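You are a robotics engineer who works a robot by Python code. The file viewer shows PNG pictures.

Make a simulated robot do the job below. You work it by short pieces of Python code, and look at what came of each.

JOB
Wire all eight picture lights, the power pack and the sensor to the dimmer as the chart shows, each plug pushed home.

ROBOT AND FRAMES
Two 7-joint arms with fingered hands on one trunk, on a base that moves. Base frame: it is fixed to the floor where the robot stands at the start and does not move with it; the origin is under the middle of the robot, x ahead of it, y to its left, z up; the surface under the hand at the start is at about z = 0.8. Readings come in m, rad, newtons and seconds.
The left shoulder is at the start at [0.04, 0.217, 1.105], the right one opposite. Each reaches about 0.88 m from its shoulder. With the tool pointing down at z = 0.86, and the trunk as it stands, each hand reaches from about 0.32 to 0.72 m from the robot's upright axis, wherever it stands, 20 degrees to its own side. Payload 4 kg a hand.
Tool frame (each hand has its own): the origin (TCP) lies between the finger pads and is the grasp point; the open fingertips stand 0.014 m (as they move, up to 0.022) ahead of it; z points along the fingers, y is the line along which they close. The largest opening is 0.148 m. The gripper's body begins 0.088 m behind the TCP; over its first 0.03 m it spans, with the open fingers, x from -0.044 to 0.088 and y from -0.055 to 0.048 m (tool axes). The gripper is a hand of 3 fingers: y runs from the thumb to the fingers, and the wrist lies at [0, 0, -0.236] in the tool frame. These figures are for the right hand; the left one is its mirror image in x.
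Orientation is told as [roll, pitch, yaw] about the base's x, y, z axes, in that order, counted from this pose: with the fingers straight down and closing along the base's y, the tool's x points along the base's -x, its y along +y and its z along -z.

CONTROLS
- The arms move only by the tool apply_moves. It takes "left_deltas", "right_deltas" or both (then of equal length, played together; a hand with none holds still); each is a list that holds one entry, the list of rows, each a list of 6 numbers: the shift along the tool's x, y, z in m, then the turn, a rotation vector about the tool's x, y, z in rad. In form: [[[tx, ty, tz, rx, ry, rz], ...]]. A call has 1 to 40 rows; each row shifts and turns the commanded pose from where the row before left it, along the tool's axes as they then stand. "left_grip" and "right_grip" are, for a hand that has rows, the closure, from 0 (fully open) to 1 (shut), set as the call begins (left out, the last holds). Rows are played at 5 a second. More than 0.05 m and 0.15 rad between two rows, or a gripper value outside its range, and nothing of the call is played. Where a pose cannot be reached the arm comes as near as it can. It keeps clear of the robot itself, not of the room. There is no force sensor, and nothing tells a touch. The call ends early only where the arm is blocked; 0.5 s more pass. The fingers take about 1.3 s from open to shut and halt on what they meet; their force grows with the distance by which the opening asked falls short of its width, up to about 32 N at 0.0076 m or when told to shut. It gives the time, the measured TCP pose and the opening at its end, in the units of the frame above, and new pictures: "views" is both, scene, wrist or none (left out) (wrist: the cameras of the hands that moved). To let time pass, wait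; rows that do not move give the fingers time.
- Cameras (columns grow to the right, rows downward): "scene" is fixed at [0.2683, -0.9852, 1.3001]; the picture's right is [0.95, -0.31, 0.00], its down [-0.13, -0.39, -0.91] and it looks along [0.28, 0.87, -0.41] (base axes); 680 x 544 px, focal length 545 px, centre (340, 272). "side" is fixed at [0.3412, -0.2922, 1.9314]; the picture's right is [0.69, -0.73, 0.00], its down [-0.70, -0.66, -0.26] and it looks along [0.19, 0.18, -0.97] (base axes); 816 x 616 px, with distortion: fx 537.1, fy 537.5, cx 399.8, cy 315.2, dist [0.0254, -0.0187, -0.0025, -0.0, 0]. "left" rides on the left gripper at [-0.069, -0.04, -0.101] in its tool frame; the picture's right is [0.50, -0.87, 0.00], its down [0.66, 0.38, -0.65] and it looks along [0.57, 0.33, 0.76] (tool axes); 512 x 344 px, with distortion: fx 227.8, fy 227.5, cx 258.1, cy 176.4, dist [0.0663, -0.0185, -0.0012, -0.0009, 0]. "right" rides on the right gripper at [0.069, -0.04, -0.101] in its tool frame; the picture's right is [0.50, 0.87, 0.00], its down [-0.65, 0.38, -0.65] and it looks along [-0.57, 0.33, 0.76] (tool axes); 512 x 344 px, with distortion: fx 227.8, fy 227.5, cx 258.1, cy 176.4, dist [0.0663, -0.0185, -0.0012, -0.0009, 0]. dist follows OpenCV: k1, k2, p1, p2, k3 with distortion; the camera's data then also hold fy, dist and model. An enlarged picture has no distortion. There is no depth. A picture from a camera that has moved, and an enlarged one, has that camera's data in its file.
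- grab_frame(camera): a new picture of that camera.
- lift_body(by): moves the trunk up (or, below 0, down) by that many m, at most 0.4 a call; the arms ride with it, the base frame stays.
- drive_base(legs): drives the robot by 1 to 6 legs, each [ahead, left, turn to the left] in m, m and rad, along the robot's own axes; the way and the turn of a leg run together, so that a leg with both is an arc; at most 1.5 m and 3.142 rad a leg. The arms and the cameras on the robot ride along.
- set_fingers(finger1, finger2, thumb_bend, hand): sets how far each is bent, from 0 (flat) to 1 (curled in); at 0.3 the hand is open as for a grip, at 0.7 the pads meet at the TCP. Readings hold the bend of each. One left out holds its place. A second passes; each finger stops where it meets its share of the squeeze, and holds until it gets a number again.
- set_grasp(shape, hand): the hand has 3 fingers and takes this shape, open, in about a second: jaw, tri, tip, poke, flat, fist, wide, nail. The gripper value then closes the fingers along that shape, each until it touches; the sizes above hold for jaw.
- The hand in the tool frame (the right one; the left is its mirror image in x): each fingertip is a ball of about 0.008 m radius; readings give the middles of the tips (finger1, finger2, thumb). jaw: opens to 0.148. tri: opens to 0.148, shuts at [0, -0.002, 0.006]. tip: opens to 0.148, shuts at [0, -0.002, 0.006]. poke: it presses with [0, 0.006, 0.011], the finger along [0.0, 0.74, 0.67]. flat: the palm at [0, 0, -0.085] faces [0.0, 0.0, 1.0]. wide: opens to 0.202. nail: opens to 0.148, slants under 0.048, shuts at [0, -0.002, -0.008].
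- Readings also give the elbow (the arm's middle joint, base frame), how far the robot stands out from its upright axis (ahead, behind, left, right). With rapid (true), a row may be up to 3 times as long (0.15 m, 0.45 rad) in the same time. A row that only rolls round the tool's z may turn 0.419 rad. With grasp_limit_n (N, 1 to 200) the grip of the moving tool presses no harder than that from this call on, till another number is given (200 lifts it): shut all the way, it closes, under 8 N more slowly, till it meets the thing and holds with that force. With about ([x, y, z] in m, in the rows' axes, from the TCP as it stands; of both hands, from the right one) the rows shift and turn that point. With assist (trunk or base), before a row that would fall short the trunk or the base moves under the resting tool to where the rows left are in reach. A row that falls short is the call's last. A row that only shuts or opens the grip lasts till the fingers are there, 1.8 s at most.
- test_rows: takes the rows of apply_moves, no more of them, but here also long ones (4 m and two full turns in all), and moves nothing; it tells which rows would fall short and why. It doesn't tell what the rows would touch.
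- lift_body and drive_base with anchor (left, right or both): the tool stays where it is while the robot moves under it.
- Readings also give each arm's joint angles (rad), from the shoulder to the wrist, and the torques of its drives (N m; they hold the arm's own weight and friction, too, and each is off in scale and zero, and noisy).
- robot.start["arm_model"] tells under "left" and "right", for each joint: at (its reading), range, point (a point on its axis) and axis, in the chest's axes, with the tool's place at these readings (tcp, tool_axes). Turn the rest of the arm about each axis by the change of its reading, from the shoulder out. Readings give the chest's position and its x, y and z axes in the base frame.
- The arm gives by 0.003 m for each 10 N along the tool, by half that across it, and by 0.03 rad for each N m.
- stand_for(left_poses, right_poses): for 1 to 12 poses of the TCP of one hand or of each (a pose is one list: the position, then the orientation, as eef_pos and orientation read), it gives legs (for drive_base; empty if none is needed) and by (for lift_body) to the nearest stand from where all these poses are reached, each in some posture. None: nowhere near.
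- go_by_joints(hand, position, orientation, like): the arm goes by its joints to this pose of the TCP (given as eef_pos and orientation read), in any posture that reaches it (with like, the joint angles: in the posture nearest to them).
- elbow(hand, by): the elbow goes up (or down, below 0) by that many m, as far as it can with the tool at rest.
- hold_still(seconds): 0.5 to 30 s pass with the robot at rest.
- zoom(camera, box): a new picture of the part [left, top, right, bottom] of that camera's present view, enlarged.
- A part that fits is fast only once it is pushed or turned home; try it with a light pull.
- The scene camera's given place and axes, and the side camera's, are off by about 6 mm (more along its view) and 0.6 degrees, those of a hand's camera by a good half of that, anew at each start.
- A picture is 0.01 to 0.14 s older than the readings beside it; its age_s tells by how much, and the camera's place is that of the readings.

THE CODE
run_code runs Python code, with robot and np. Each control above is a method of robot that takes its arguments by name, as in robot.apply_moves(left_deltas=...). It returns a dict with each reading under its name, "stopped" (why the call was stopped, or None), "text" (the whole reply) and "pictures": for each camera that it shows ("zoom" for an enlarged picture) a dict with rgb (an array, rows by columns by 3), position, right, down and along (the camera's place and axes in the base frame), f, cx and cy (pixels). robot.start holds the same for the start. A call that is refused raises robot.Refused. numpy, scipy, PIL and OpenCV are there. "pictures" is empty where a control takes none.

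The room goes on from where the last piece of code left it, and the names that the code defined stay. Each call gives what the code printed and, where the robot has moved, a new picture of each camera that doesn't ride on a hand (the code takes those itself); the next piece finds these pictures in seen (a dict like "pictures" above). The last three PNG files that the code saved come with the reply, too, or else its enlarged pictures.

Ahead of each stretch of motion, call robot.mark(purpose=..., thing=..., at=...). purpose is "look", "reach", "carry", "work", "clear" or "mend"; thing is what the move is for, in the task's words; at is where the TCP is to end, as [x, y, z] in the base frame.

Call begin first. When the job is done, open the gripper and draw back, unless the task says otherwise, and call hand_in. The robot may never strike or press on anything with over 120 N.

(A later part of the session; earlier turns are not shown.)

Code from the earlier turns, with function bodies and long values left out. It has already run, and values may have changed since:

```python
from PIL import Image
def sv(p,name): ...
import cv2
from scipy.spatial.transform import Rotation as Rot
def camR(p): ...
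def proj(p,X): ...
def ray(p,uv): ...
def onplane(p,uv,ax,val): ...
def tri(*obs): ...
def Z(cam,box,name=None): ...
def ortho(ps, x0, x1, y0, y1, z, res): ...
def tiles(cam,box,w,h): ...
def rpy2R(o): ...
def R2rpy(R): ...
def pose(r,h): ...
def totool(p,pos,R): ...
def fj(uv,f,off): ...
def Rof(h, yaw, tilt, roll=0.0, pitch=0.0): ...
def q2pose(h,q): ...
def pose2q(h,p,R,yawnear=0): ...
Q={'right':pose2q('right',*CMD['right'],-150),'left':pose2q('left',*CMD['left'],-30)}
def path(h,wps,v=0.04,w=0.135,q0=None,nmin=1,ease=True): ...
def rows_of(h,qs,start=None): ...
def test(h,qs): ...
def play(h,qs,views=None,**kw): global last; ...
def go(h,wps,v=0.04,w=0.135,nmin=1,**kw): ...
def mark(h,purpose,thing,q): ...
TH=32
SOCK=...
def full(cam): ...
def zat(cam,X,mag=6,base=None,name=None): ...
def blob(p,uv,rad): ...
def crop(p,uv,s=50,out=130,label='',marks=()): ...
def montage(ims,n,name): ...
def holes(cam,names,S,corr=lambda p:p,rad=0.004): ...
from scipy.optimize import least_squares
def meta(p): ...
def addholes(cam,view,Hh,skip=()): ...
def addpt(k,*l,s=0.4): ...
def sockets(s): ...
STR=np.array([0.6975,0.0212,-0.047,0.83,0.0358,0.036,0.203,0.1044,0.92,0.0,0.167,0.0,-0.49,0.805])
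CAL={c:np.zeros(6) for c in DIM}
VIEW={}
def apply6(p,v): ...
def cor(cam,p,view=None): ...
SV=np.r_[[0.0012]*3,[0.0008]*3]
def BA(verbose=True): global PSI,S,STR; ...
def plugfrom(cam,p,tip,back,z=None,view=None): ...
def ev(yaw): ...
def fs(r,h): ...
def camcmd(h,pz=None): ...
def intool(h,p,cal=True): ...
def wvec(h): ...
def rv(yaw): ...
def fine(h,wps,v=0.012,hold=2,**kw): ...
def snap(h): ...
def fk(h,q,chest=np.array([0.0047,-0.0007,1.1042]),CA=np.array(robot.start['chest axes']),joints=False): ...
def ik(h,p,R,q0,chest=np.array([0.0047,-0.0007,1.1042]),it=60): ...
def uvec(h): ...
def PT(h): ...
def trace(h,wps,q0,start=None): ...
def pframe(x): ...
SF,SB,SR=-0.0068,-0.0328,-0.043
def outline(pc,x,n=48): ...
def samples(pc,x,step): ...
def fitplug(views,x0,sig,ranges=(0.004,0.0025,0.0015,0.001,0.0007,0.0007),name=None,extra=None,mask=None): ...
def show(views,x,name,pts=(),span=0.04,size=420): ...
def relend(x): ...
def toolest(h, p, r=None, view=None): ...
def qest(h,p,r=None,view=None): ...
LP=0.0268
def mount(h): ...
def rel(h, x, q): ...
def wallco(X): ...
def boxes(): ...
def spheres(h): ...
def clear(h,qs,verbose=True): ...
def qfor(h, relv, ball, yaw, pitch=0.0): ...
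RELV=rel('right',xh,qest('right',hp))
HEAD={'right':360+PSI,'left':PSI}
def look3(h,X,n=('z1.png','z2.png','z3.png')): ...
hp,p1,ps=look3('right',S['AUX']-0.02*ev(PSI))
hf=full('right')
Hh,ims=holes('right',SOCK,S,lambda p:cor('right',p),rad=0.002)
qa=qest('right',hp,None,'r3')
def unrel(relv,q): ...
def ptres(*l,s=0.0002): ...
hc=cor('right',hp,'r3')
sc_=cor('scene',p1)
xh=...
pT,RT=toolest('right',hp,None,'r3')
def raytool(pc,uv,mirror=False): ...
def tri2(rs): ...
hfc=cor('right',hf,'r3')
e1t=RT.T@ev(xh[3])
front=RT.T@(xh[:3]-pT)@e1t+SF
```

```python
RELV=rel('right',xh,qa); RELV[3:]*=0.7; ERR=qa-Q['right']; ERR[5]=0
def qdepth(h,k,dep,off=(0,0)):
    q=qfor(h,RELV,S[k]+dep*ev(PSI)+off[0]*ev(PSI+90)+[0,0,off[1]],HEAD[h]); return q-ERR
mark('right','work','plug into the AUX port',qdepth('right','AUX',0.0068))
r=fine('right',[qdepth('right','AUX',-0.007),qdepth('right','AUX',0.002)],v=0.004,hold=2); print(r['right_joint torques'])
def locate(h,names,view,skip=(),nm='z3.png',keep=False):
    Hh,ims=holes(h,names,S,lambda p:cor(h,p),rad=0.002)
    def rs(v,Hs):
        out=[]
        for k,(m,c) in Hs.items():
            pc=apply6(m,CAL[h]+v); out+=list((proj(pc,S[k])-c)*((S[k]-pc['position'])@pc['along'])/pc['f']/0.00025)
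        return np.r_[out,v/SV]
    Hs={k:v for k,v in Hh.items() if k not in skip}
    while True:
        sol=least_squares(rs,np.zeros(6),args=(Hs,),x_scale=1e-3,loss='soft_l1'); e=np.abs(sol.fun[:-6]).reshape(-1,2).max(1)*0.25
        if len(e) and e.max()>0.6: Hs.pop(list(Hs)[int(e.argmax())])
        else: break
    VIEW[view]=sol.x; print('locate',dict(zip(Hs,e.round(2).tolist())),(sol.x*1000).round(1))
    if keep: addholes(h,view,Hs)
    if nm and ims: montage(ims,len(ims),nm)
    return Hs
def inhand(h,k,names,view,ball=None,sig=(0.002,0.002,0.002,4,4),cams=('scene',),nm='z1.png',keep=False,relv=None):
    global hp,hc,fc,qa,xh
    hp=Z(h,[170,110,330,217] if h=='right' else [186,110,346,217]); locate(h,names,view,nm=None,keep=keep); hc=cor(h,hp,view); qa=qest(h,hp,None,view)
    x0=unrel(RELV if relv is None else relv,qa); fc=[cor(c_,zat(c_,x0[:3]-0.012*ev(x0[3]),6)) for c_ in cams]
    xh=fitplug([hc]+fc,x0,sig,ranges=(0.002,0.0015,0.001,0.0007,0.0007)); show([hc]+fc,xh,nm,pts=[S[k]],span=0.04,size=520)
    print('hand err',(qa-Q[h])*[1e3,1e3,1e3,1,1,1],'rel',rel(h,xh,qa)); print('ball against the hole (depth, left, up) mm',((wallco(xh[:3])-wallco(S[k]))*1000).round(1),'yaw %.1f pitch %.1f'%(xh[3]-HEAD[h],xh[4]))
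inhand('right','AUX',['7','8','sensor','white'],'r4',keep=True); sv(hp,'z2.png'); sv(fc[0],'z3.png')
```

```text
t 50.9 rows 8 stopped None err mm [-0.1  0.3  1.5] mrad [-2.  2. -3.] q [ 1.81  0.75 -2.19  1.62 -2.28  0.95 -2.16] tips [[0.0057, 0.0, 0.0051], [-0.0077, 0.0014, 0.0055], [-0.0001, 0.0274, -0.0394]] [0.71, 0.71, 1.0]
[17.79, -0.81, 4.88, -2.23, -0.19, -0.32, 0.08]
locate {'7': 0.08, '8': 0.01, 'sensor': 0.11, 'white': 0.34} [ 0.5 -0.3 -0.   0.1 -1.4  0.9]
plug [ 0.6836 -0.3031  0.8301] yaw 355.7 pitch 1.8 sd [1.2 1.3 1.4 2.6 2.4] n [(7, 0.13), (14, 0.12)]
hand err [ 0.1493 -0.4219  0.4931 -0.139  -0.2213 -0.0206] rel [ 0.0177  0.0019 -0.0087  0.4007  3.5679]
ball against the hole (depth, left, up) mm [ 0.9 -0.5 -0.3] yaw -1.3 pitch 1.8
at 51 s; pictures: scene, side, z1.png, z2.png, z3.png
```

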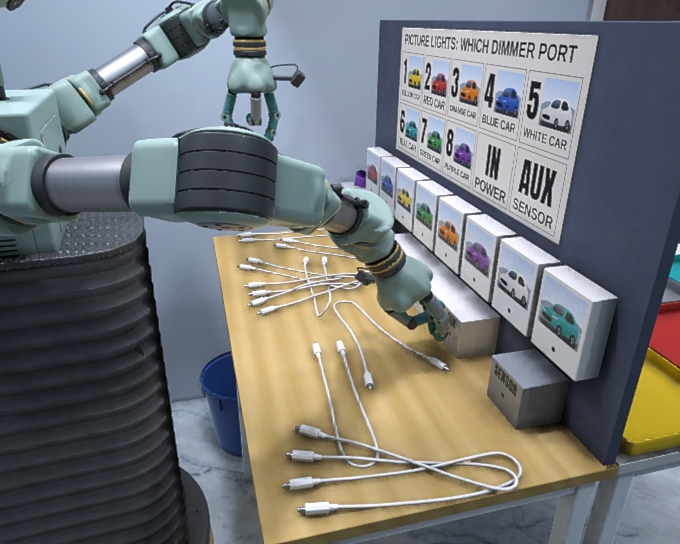

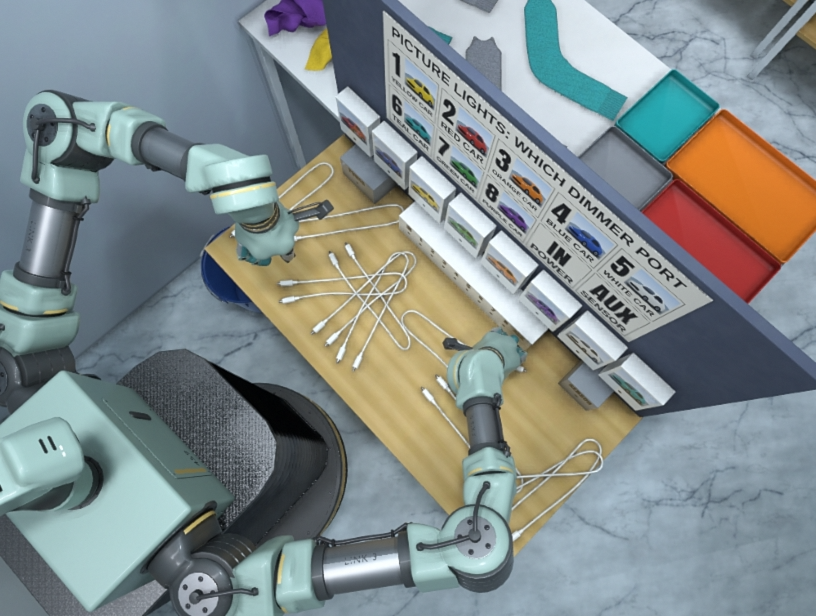

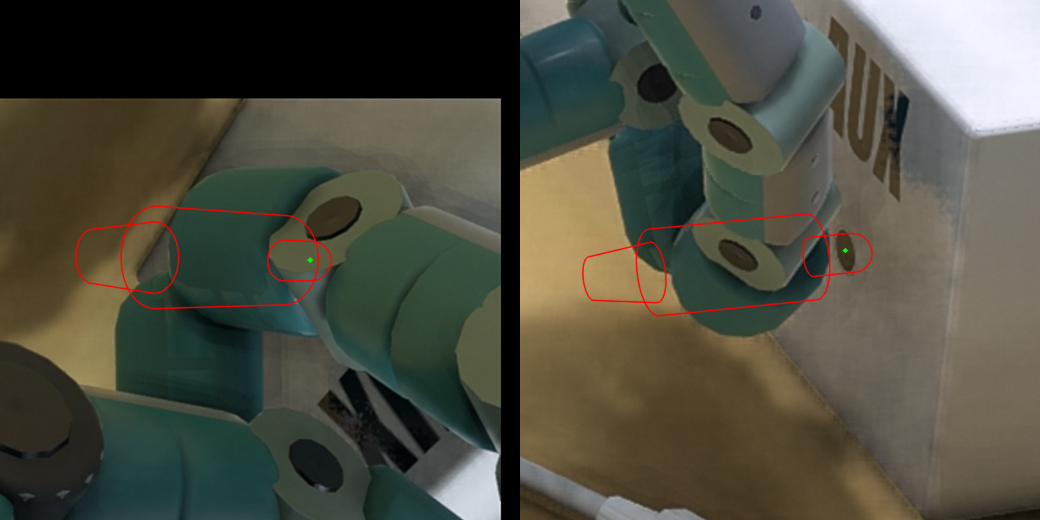

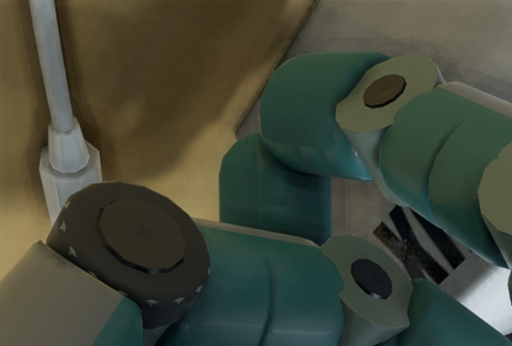

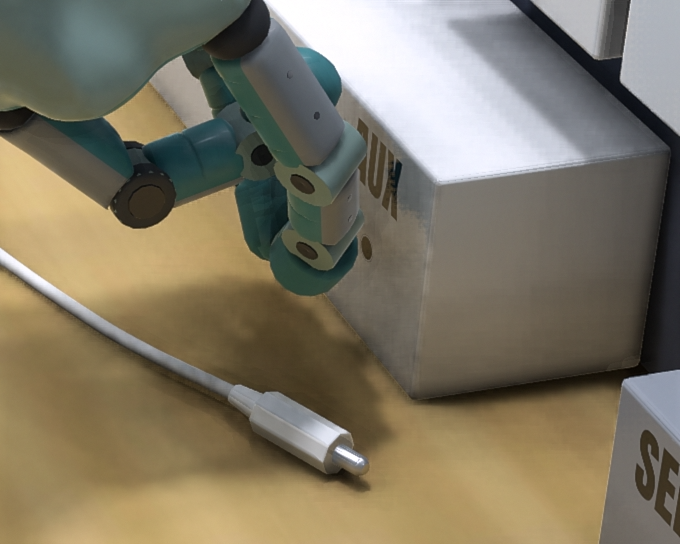

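```python
BA()
sc_=fc[0]; b0,y0,L=plugfrom('scene',meta(zat('scene',xh[:3],6)) if False else fc[0],(356,463),(233,395)) if False else (None,None,None)
zb=STR[13]
A_=onplane(sc_,(356,463),2,zb); B_=onplane(sc_,(233,395),2,zb); y0=np.degrees(np.arctan2(*(A_-B_)[1::-1])); print(A_,y0,np.linalg.norm(A_-B_))
hq=Z('right',[140,110,260,200]); hqc=cor('right',hq,'r4')
xg=fitplug([hqc,sc_],np.r_[A_,y0,0],[0.003,0.003,0.001,6,2],ranges=(0.002,0.0015,0.001,0.0007,0.0007),name='z1.png')
tq=np.r_[(xg[:3]-LP*ev(xg[3]))[:2],0.806,xg[3]+360,TH,0]; print(tq); clear('right',[tq])
def knuckles(h,q):
    p,R=q2pose(h,q); return wallco(np.array([p+R@np.array(c) for c in [[0.06,0.035,-0.042],[0.04,0.025,-0.007],[-0.06,0.035,-0.042]]]))
print(knuckles('right',tq))
```

```text
STR [ 0.6994  0.0204 -0.0523  0.8306  0.036   0.036   0.2053  0.1049  0.9224 -0.      0.1676 -0.     -0.4914  0.8068] psi -2.9955543821296278 
sd mm [1.2 1.1 2.3 1.4 0.1 0.2 0.6 0.3 1.3 0.2 0.6 0.2 1.4 1.4]
scene [-5.3  7.4 -5.9 -3.8  0.5  4.7] [0.6 2.3 1.7 1.9 1.4 2.4]
side [-4.7  2.4 -0.5 -3.5 -2.3  0.7] [1.7 1.8 2.2 2.  2.  3. ]
left [ 0.  0.  0. -0.  0. -0.] [4.  4.  4.  2.5 2.5 4. ]
right [-1.   0.6 -7.3 -1.4  3.1  1.8] [1.6 1.9 1.6 0.7 1.  1.1]
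rms mm 0.1 []
[ 0.6489 -0.3635  0.8068] -66.69570806996474 0.04160919368336301
plug [ 0.6501 -0.3669  0.8069] yaw -68.0 pitch 0.0 sd [0.6 0.7 0.6 1.2 1.2] n [(46, 0.17), (74, 0.26)]
[  0.6401  -0.342    0.806  291.9949  32.       0.    ]
clear [('pip1', 'dimmer', -15), ('cam', 'dimmer', -5), ('thumbk', 'table', 13), ('palm', 'dimmer', 26)]
[[ 0.0133 -0.338   0.8614]
 [-0.0005 -0.3556  0.8265]
 [-0.0954 -0.3887  0.8614]]
at 51 s; pictures: z1.png
```

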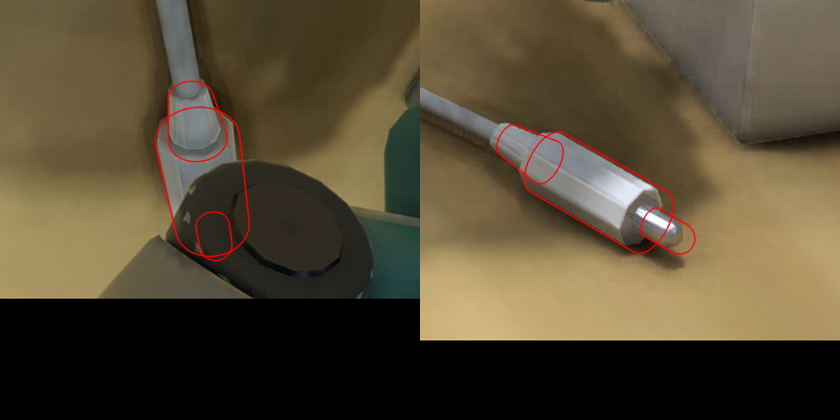

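```python
pT,RT=toolest('right',hf,None,'r3'); o,d_=raytool(cor('right',hf,'r3'),(215.5,181)); print('thumb PIP',o+d_*((0.012-o[0])/d_[0]))
p1=zat('scene',[0.52,-0.36,0.807],6,name='z1.png')
```

```text
thumb PIP [ 0.012  -0.0256 -0.0425]
at 51 s; pictures: z1.png
```

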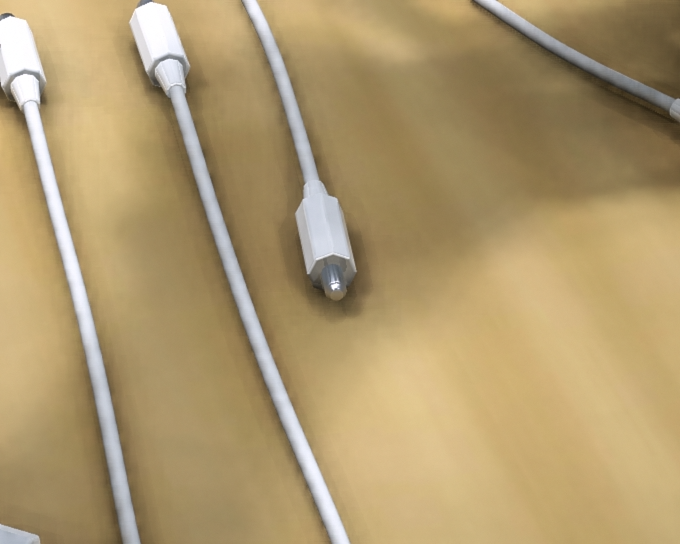

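```python
def tableplug(views,pc,ball,back,name='z1.png',z=None,sz=0.0008):
    z=STR[13] if z is None else z
    A_=onplane(pc,ball,2,z); B_=onplane(pc,back,2,z); y0=np.degrees(np.arctan2(*(A_-B_)[1::-1]))
    return fitplug(views,np.r_[A_,y0,0],[0.003,0.003,sz,6,1.5],ranges=(0.0015,0.001,0.0007,0.0007),extra=ptres((pc,ball,0),s=0.0003),name=name)
sc_=cor('scene',p1); xg=tableplug([sc_],sc_,(336,288),(313,186))
TH=42; BIAS={'right':np.array([0.0007,0.0003,0.0012,0,0,0]),'left':np.zeros(6)}
def near(yaw,ref): return yaw+360*np.round((ref-yaw)/360)
pp=xg[:3]-LP*ev(xg[3]); tq=np.r_[pp[:2],0.828,near(xg[3],250),TH,0]-BIAS['right']; print(tq)
mark('right','mend','plug of the sensor cable',tq-[0,0,0.022,0,0,0])
q=Q['right'].copy(); q[:3]+=-0.03*ev(PSI)+[0,0,0.012]
qs=path('right',[q,[0.57,-0.33,0.86,300,38,0],tq+[0,0,0.012,0,0,0],tq]); clear('right',qs); print(len(qs),test('right',qs))
r=robot.set_fingers(finger1=0.625,finger2=0.625,hand='right'); fs(r,'right')
r=play('right',np.vstack([qs,qs[-1:]]))
hp=Z('right',[170,90,330,197]); p1=zat('scene',pp+[0,0,0.01],6,name='z2.png'); qa=qest('right',hp,r); print(qa-Q['right'])
sc_=cor('scene',p1); xg=fitplug([cor('right',hp),sc_],xg,[0.003,0.003,0.001,6,1.5],ranges=(0.002,0.0015,0.001,0.0007),name='z1.png')
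```

```text
plug [ 0.5171 -0.3714  0.8067] yaw -104.2 pitch 0.1 sd [0.5 1.  0.8 0.9 1.4] n [(49, 0.26)]
[  0.523   -0.3457   0.8268 255.8348  42.       0.    ]
clear [('thumbk', 'table', 25), ('pip1', 'dimmer', 30), ('thumb', 'dimmer', 33), ('pip-1', 'dimmer', 34)]
16 every row is in reach
right fingertips at the last pose, as now bent (base frame): [[0.53, -0.341, 0.824], [0.518, -0.339, 0.824], [0.527, -0.331, 0.876]]
52.3 [[0.0185, 0.0115, 0.0065], [-0.0195, 0.0121, 0.0053], [-0.0003, 0.0289, -0.0385]] [0.62, 0.62, 1.0] 0.0372 fingers pos err [-0.1  0.1  1.7]
t 56.8 rows 17 stopped None err mm [1.9 0.6 2.4] mrad [1. 1. 2.] q [ 1.74  0.42 -2.24  1.42 -2.3   2.08 -1.1 ] tips [[0.0185, 0.0115, 0.0065], [-0.0195, 0.0121, 0.0053], [-0.0006, 0.0293, -0.0375]] [0.62, 0.62, 1.0]
[ 0.0009  0.0016  0.0022  0.1631  0.1482 -0.0802]
plug [ 0.5165 -0.3703  0.8066] yaw -105.6 pitch 0.3 sd [0.5 0.7 0.4 1.1 1.1] n [(71, 0.26), (51, 0.32)]
at 57 s; pictures: scene, side, z2.png, z1.png
```

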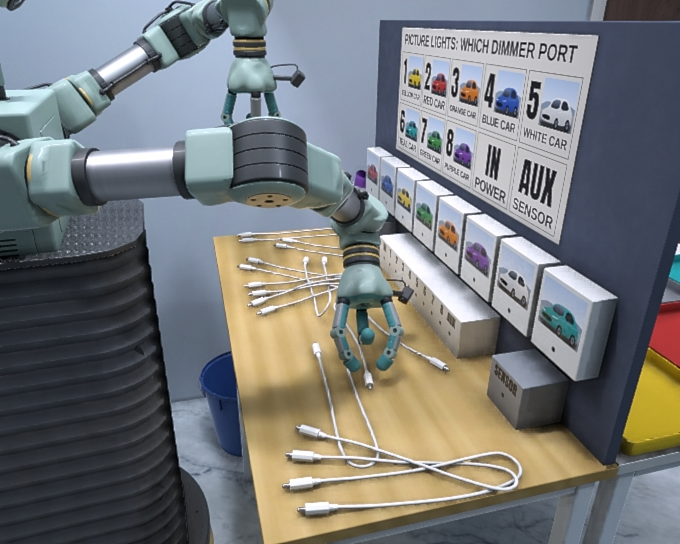

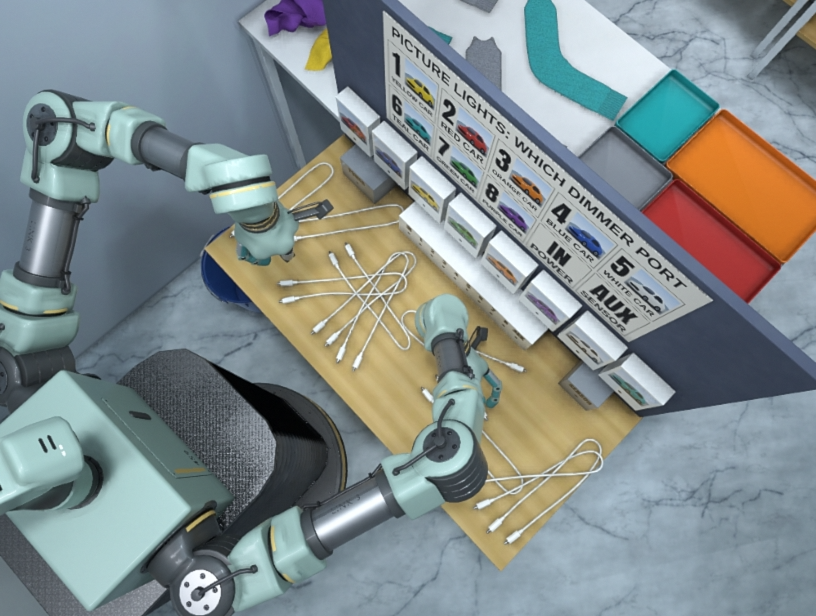

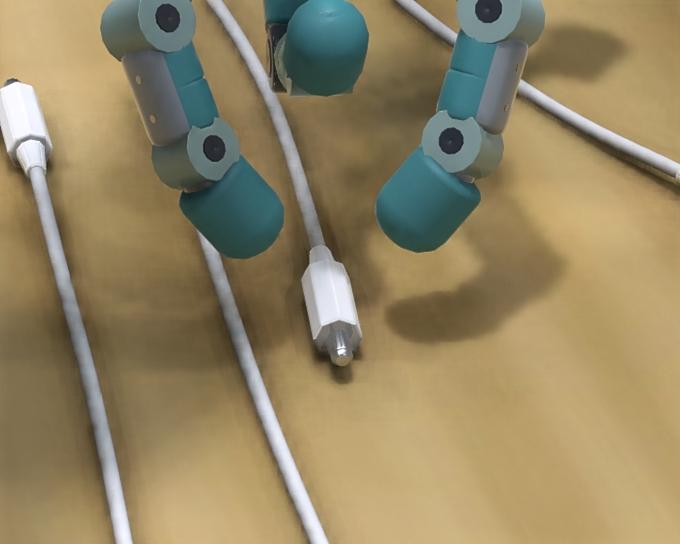

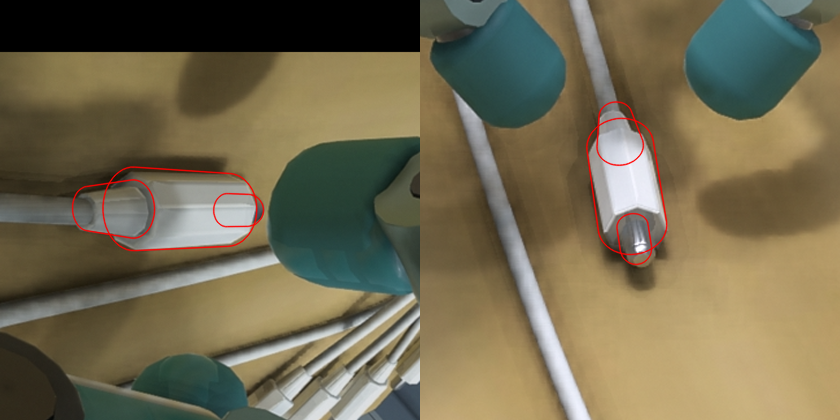

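```python
LP=0.028
err=(qa-Q['right']+BIAS['right'])/2; err[3:]=0
pp=xg[:3]-LP*ev(xg[3]); tq=np.r_[pp[:2],0.806,near(xg[3],250),TH,0]-err
r=fine('right',[tq],v=0.008,hold=2); print(r['right_joint torques'])
pa=zat('scene',pp+[0,0,0.01],6); ha=Z('right',[170,110,330,217]); print(qest('right',ha,r))
r=robot.set_fingers(finger1=0.7,finger2=0.7,hand='right'); fs(r,'right'); print(r['right_joint torques'])
pb=zat('scene',pp+[0,0,0.01],6); hb=Z('right',[170,110,330,217]); print(qest('right',hb,r))
montage([pa['rgb'][100:444,90:602],pb['rgb'][100:444,90:602],cv2.resize(ha['rgb'],(512,344)),cv2.resize(hb['rgb'],(512,344))],2,'z1.png')
```

```text
t 58.7 rows 7 stopped None err mm [0.9 1.  3.2] mrad [0. 4. 6.] q [ 1.69  0.41 -2.24  1.37 -2.3   2.06 -1.08] tips [[0.0202, 0.0118, 0.0074], [-0.0195, 0.0121, 0.0053], [-0.0006, 0.0293, -0.0375]] [0.61, 0.62, 1.0]
[19.45, 0.0, 3.12, -1.8, -0.13, 0.01, 0.08]
[  0.5236  -0.3432   0.8075 254.7073  42.1234  -0.1966]
60.1 [[0.0133, 0.0084, 0.008], [-0.0107, 0.0079, 0.0114], [-0.0006, 0.0293, -0.0375]] [0.65, 0.65, 1.0] 0.0378 fingers pos err [0.9 2.5 7.1]
[14.45, 0.16, 3.01, -1.7, -0.04, -1.46, 0.14]
[  0.5231  -0.3415   0.8112 254.3469  42.2048   0.0101]
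at 60 s; pictures: scene, side, z1.png
```

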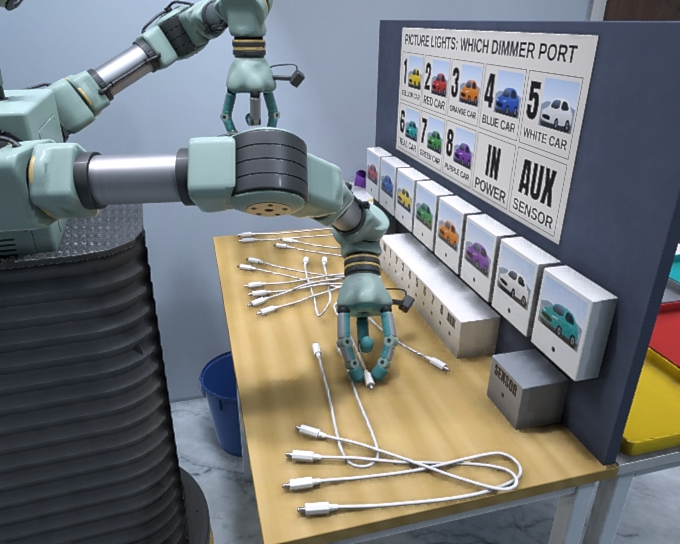

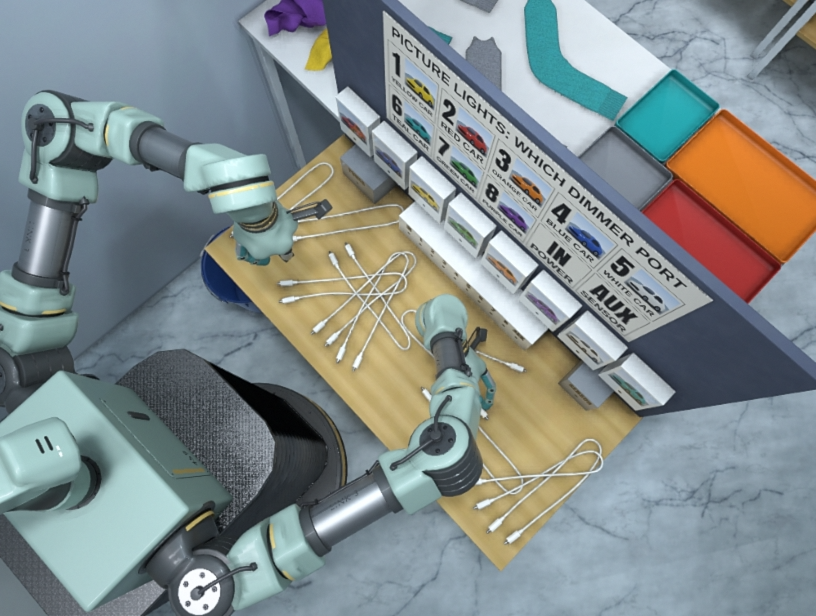

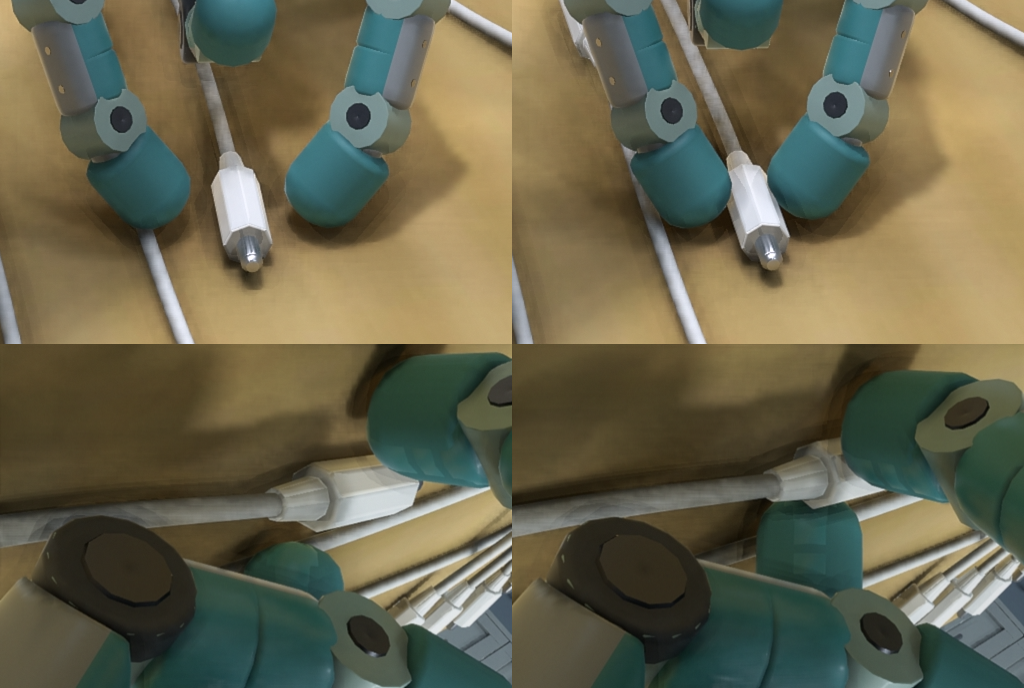

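```python
mark('right','carry','plug of the sensor cable',np.r_[S['sensor']-0.03*ev(PSI),360+PSI,TH,0])
q=Q['right'].copy(); q[2]=0.842
r=fine('right',[q],v=0.01,hold=1)
hp=Z('right',[170,110,330,217],'z2.png'); p1=zat('scene',np.r_[pp[:2],0.845],6,name='z3.png'); qa=qest('right',hp,r); print(qa)
def tipsrel(h,r):
    R=Rof(h,0,TH,0); return (np.array(r[h+'_fingertips'][:2])-PT(h))@R.T
tr=tipsrel('right',r); print('tips (ahead,left,up)',tr)
x0=unrel(np.r_[tr.mean(0)+[0.026,0,-0.003],3,0],qa); hc=cor('right',hp); sc_=cor('scene',p1)
xh=fitplug([hc,sc_],x0,[0.003,0.003,0.003,6,6],ranges=(0.003,0.002,0.0015,0.001,0.0007,0.0007),name='z1.png'); print(rel('right',xh,qest('right',hp)))
```

```text
t 62.4 rows 7 stopped None err mm [ 1.5 -0.   1.7] mrad [ 3. -4.  1.] q [ 1.76  0.43 -2.22  1.42 -2.31  2.13 -1.12] tips [[0.0068, 0.0048, 0.0096], [-0.005, -0.0067, 0.0055], [-0.0006, 0.0293, -0.0375]] [0.68, 0.72, 1.0]
[  0.5241  -0.344    0.8441 254.5605  41.9212   0.1214]
tips (ahead,left,up) [[ 0.0006  0.0068 -0.0043]
 [-0.0107 -0.005  -0.0089]]
plug [ 0.5177 -0.3635  0.8323] yaw 256.9 pitch -2.8 sd [0.9 1.5 1.3 3.6 3.5] n [(27, 0.28), (9, 0.33)]
[ 0.0206 -0.0003 -0.0122  2.3295 -2.8636]
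at 62 s; pictures: scene, side, z2.png, z3.png, z1.png
```

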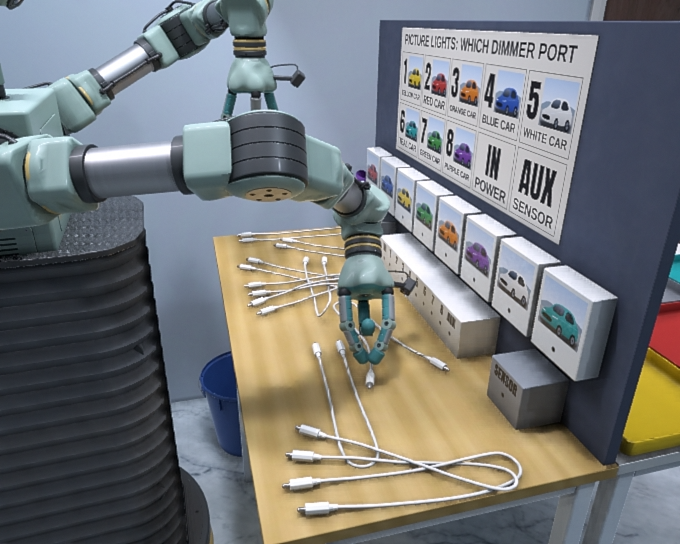

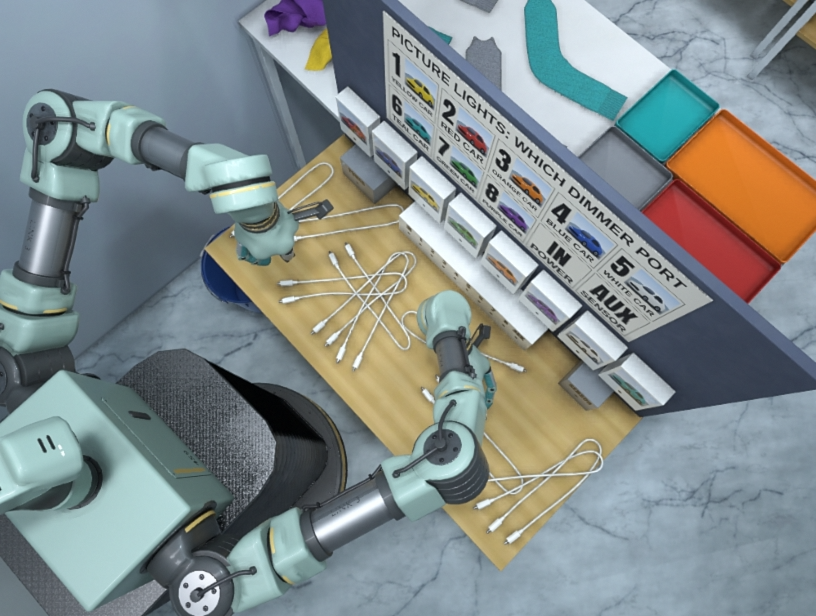

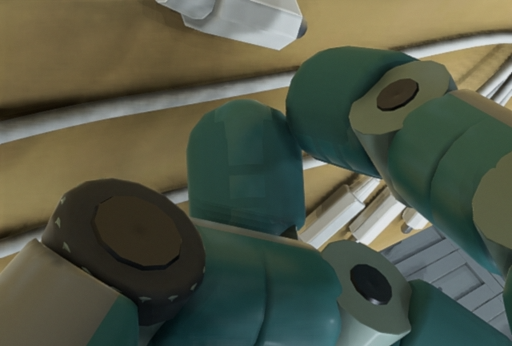

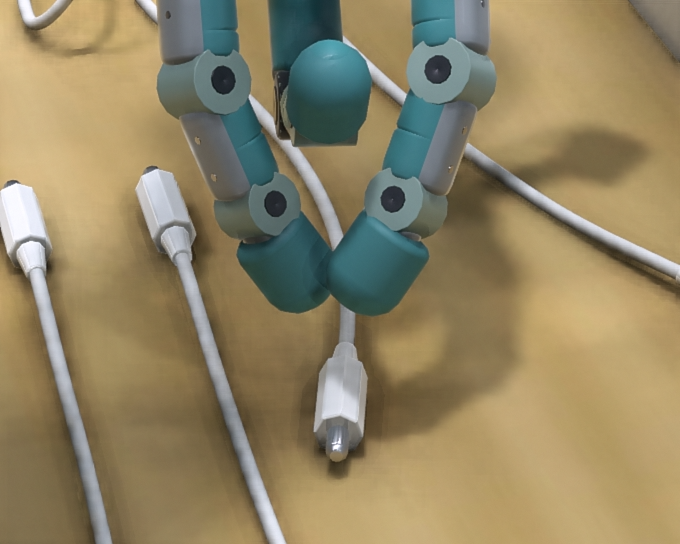

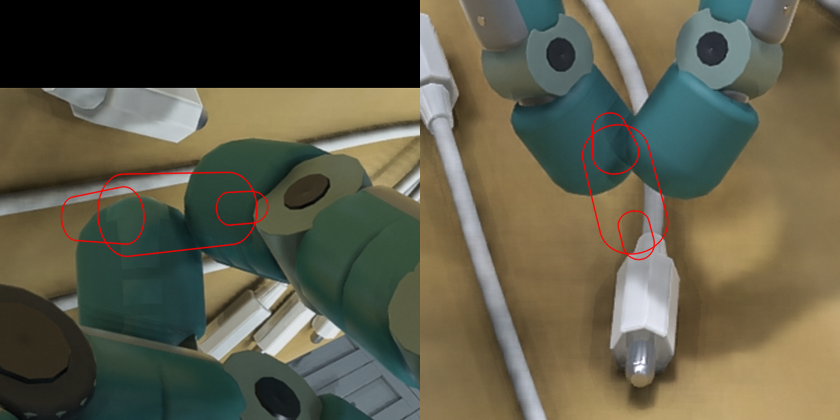

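```python
mark('right','mend','plug of the sensor cable',Q['right']-[0,0,0.035,0,0,0])
r=robot.set_fingers(finger1=0.625,finger2=0.625,hand='right'); fs(r,'right')
hp=Z('right',[170,70,330,177]); sc_=cor('scene',zat('scene',np.r_[pp[:2],0.845],6)); hc=cor('right',hp)
xg=tableplug([hc,cor('scene',p1)],cor('scene',p1),(338,450),(347,346))
qa=qest('right',hp,r); print(qa-Q['right'])
```

```text
63.7 [[0.0192, 0.0105, 0.0067], [-0.0195, 0.0107, 0.0067], [-0.0006, 0.0276, -0.0385]] [0.62, 0.62, 0.99] 0.0363 fingers pos err [1.5 0.1 1.5]
plug [ 0.5171 -0.3688  0.8064] yaw -112.6 pitch -0.3 sd [0.3 0.5 0.3 0.8 1.1] n [(57, 0.26), (58, 0.37)]
[ 0.0009  0.0004  0.0019  0.1485 -0.0739  0.1146]
at 64 s; pictures: scene, side, z1.png
```

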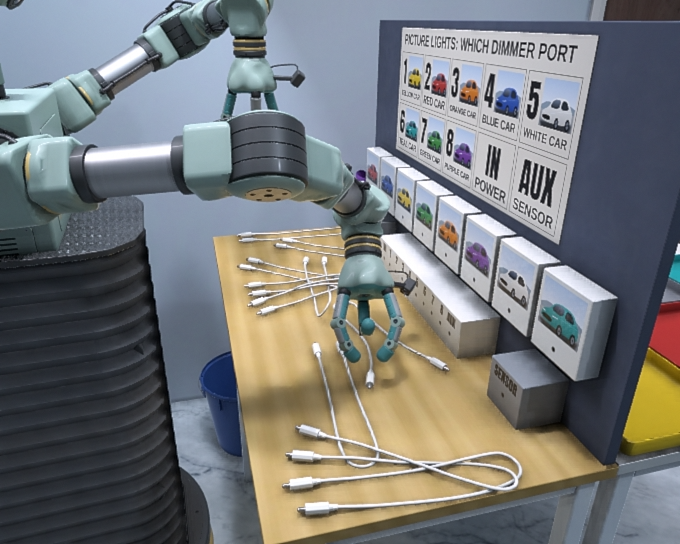

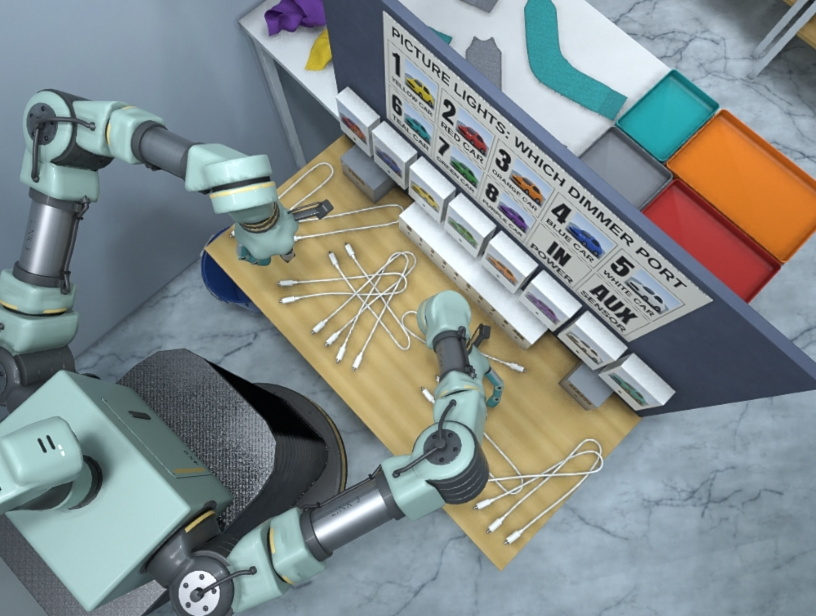

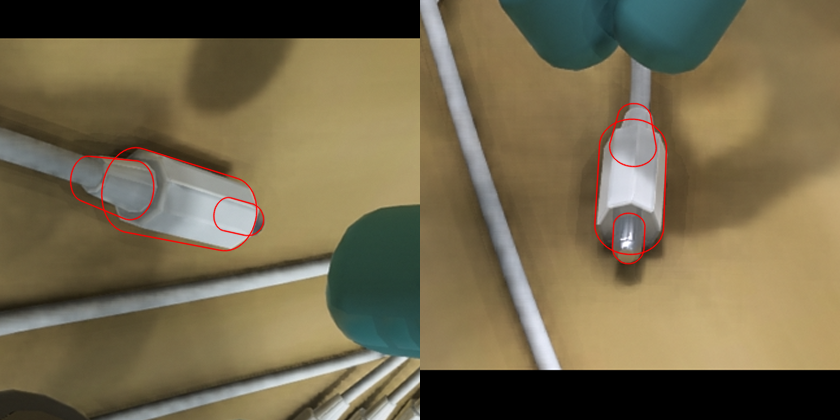

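```python
BIAS['right']=np.array([0.0009,0.0005,0.0016,0,0,0]); LP=0.027
pp=xg[:3]-LP*ev(xg[3]); tq=np.r_[pp[:2],0.8078,near(xg[3],250),TH,0]-BIAS['right']
r=fine('right',[tq+[0,0,0.016,0,0,0],tq],v=0.01,hold=2); print(r['right_joint torques'])
pa=zat('scene',pp+[0,0,0.01],6); ha=Z('right',[170,110,330,217]); print(qest('right',ha,r))
r=robot.set_fingers(finger1=0.678,finger2=0.678,hand='right'); fs(r,'right'); print(r['right_joint torques'])
pb=zat('scene',pp+[0,0,0.01],6); hb=Z('right',[170,110,330,217]); print(qest('right',hb,r))
def quad(pa,pb,ha,hb,nm='z1.png'): montage([pa['rgb'][100:444,90:602],pb['rgb'][100:444,90:602],cv2.resize(ha['rgb'],(512,344)),cv2.resize(hb['rgb'],(512,344))],2,nm)
quad(pa,pb,ha,hb)
```

```text
t 65.4 rows 8 stopped None err mm [1.3 0.9 1.5] mrad [-1.  4. -1.] q [ 1.66  0.39 -2.21  1.24 -2.28  2.12 -1.1 ] tips [[0.0192, 0.0105, 0.0067], [-0.0195, 0.0107, 0.0067], [-0.0006, 0.0276, -0.0385]] [0.62, 0.62, 1.0]
[20.66, 0.66, 3.31, -2.3, -0.09, 0.12, 0.08]
[  0.5278  -0.3434   0.8071 247.3193  41.9079  -0.1301]
66.7 [[0.0111, 0.0051, 0.0046], [-0.0133, 0.0069, 0.0053], [-0.0006, 0.0276, -0.0385]] [0.68, 0.67, 1.0] 0.035 fingers pos err [ 1.8 -0.5  3.4]
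[17.78, -0.97, 3.76, -1.89, 0.28, -0.49, 0.15]
[  0.5285  -0.3443   0.8092 247.5137  42.026    0.0132]
at 67 s; pictures: scene, side, z1.png
```

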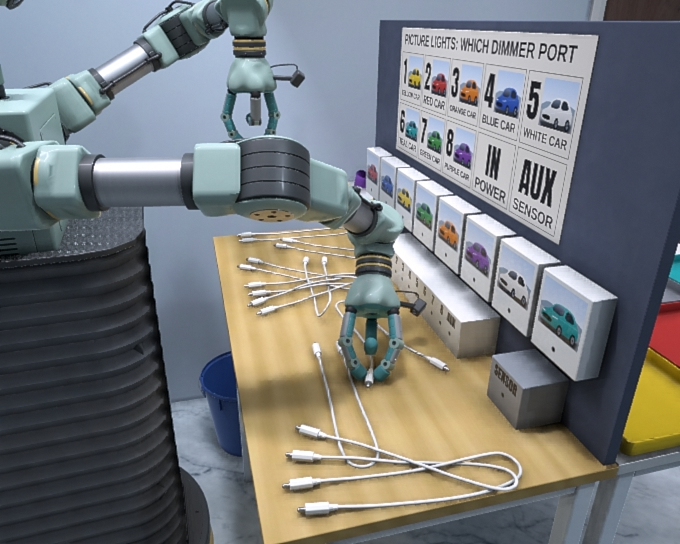

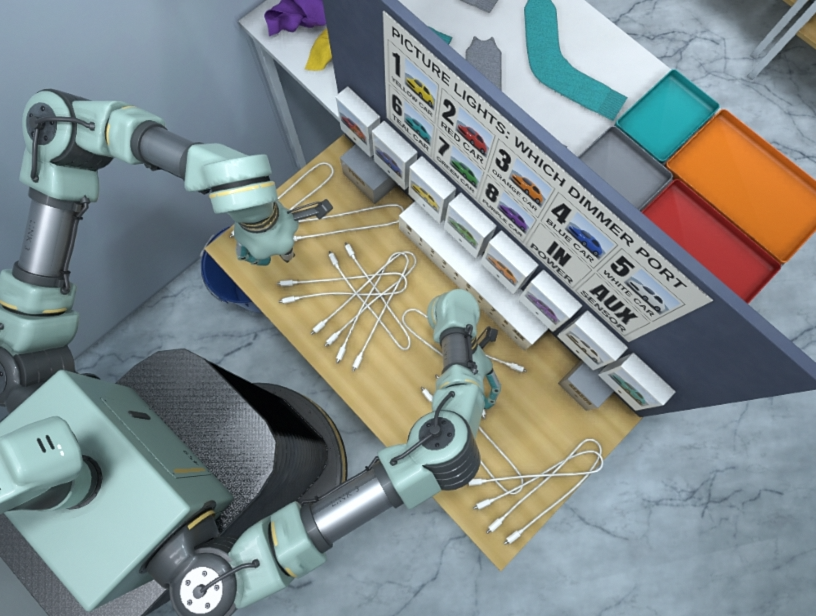

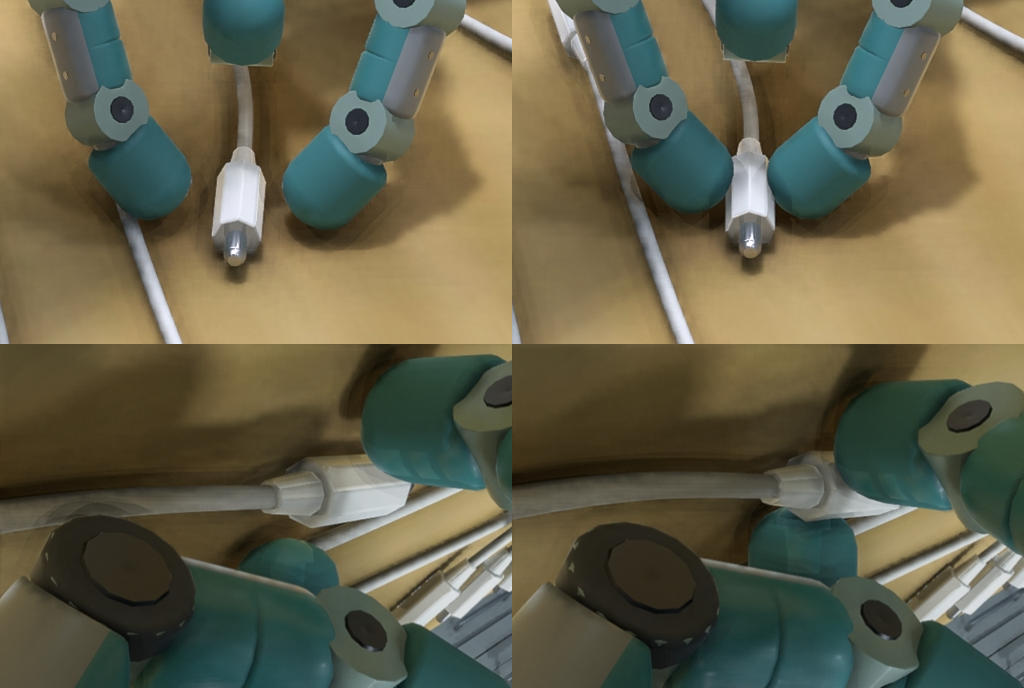

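```python
mark('right','carry','plug of the sensor cable',np.r_[S['sensor']-0.03*ev(PSI),360+PSI,TH,0])
q=Q['right'].copy(); q[2]=0.838
r=fine('right',[q],v=0.008,hold=1)
hp=Z('right',[170,110,330,217],'z2.png'); p1=zat('scene',np.r_[pp[:2],0.845],6,name='z3.png'); qa=qest('right',hp,r); print(qa)
tr=tipsrel('right',r); print('tips (ahead,left,up)',tr)
x0=unrel(np.r_[tr.mean(0)+[0.026,0,-0.003],3,0],qa); hc=cor('right',hp); sc_=cor('scene',p1)
xh=fitplug([hc,sc_],x0,[0.003,0.003,0.003,6,6],ranges=(0.003,0.002,0.0015,0.001,0.0007,0.0007),name='z1.png'); print(rel('right',xh,qest('right',hp)))
```

```text
t 68.8 rows 7 stopped None err mm [0.1 0.8 0.8] mrad [1. 1. 1.] q [ 1.74  0.4  -2.23  1.28 -2.26  2.15 -1.13] tips [[0.0116, 0.0067, 0.0059], [-0.0122, 0.0065, 0.006], [-0.0006, 0.0276, -0.0385]] [0.67, 0.67, 1.0]
[  0.5263  -0.3436   0.8394 247.4531  41.8986  -0.1527]
tips (ahead,left,up) [[-0.0004  0.0116 -0.0003]
 [-0.0005 -0.0122 -0.0005]]
plug [ 0.5185 -0.3679  0.8378] yaw 252.9 pitch 3.8 sd [0.8 2.3 1.4 2.1 4.4] n [(11, 0.35), (15, 0.18)]
[ 0.0253  0.0026 -0.0021  5.4832  3.6634]
at 69 s; pictures: scene, side, z2.png, z3.png, z1.png
```

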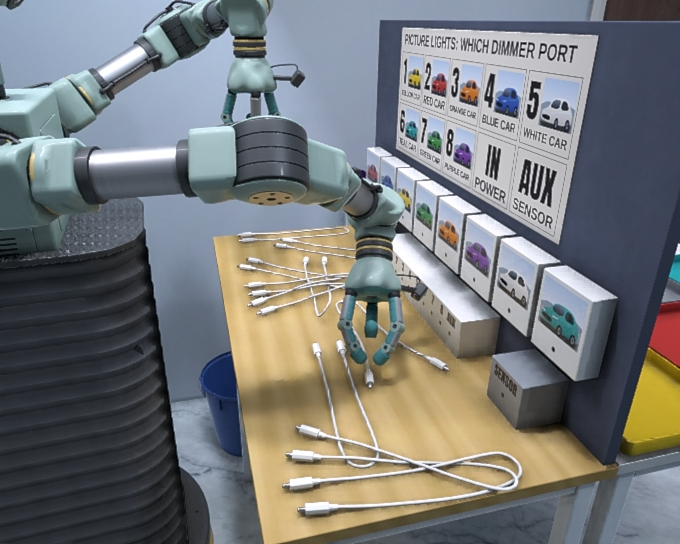

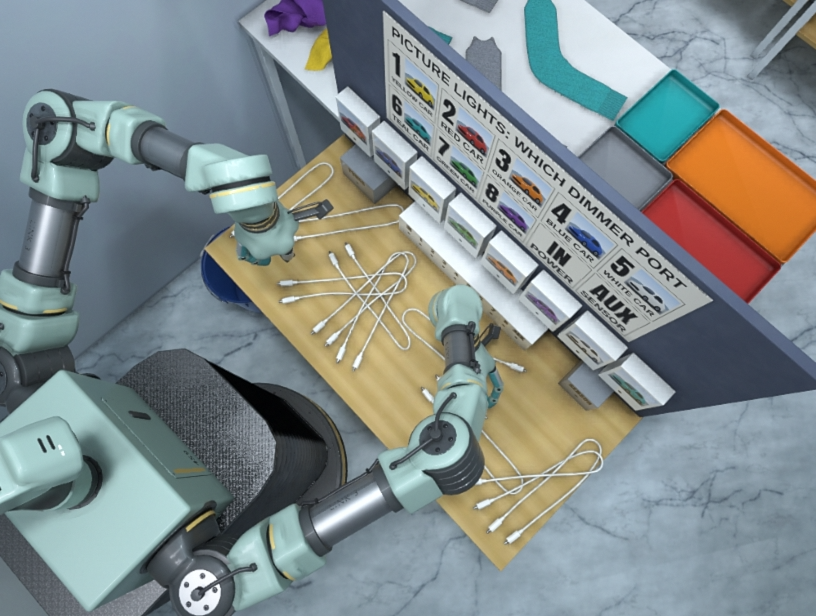

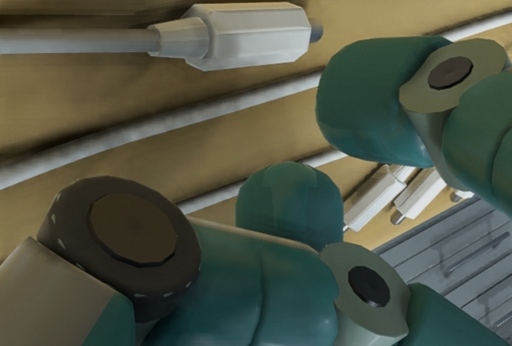

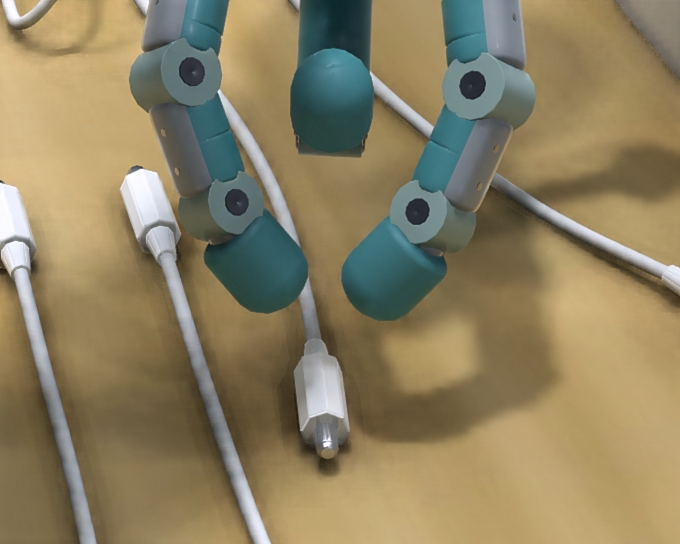

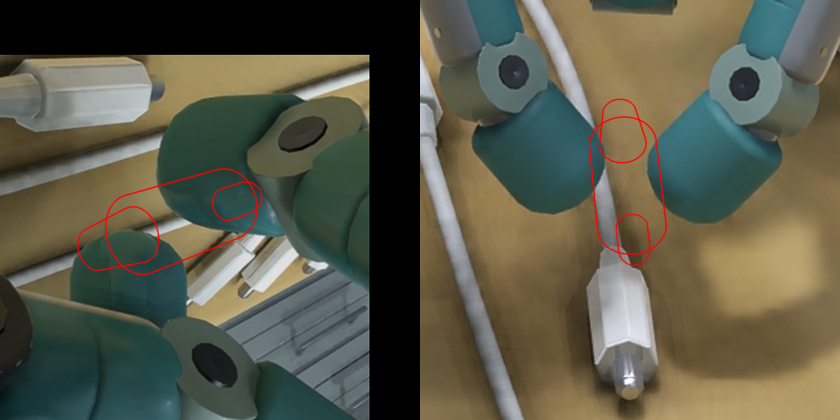

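```python
def onface(pc,uv,dep=0.):
    o,d_=ray(pc,uv); n=ev(PSI); return o+d_*((S['IN']@n+dep-o@n)/(d_@n))
pz=zat('scene',S['sensor']+[0,0,-0.01],6,name='z1.png')
big=lambda p,box,k:cv2.resize(p['rgb'][box[1]:box[3],box[0]:box[2]],None,fx=k,fy=k,interpolation=cv2.INTER_CUBIC)
hz=Z('right',[250,112,335,170]); hy=Z('right',[205,85,290,142])
montage([cv2.resize(hz['rgb'],(768,516),interpolation=cv2.INTER_CUBIC),cv2.resize(hy['rgb'],(768,516),interpolation=cv2.INTER_CUBIC)],2,'z2.png')
Image.fromarray(big(pb,(190,190,470,380),4)).save('z3.png')
```

```text
at 69 s; pictures: z1.png, z2.png, z3.png
```

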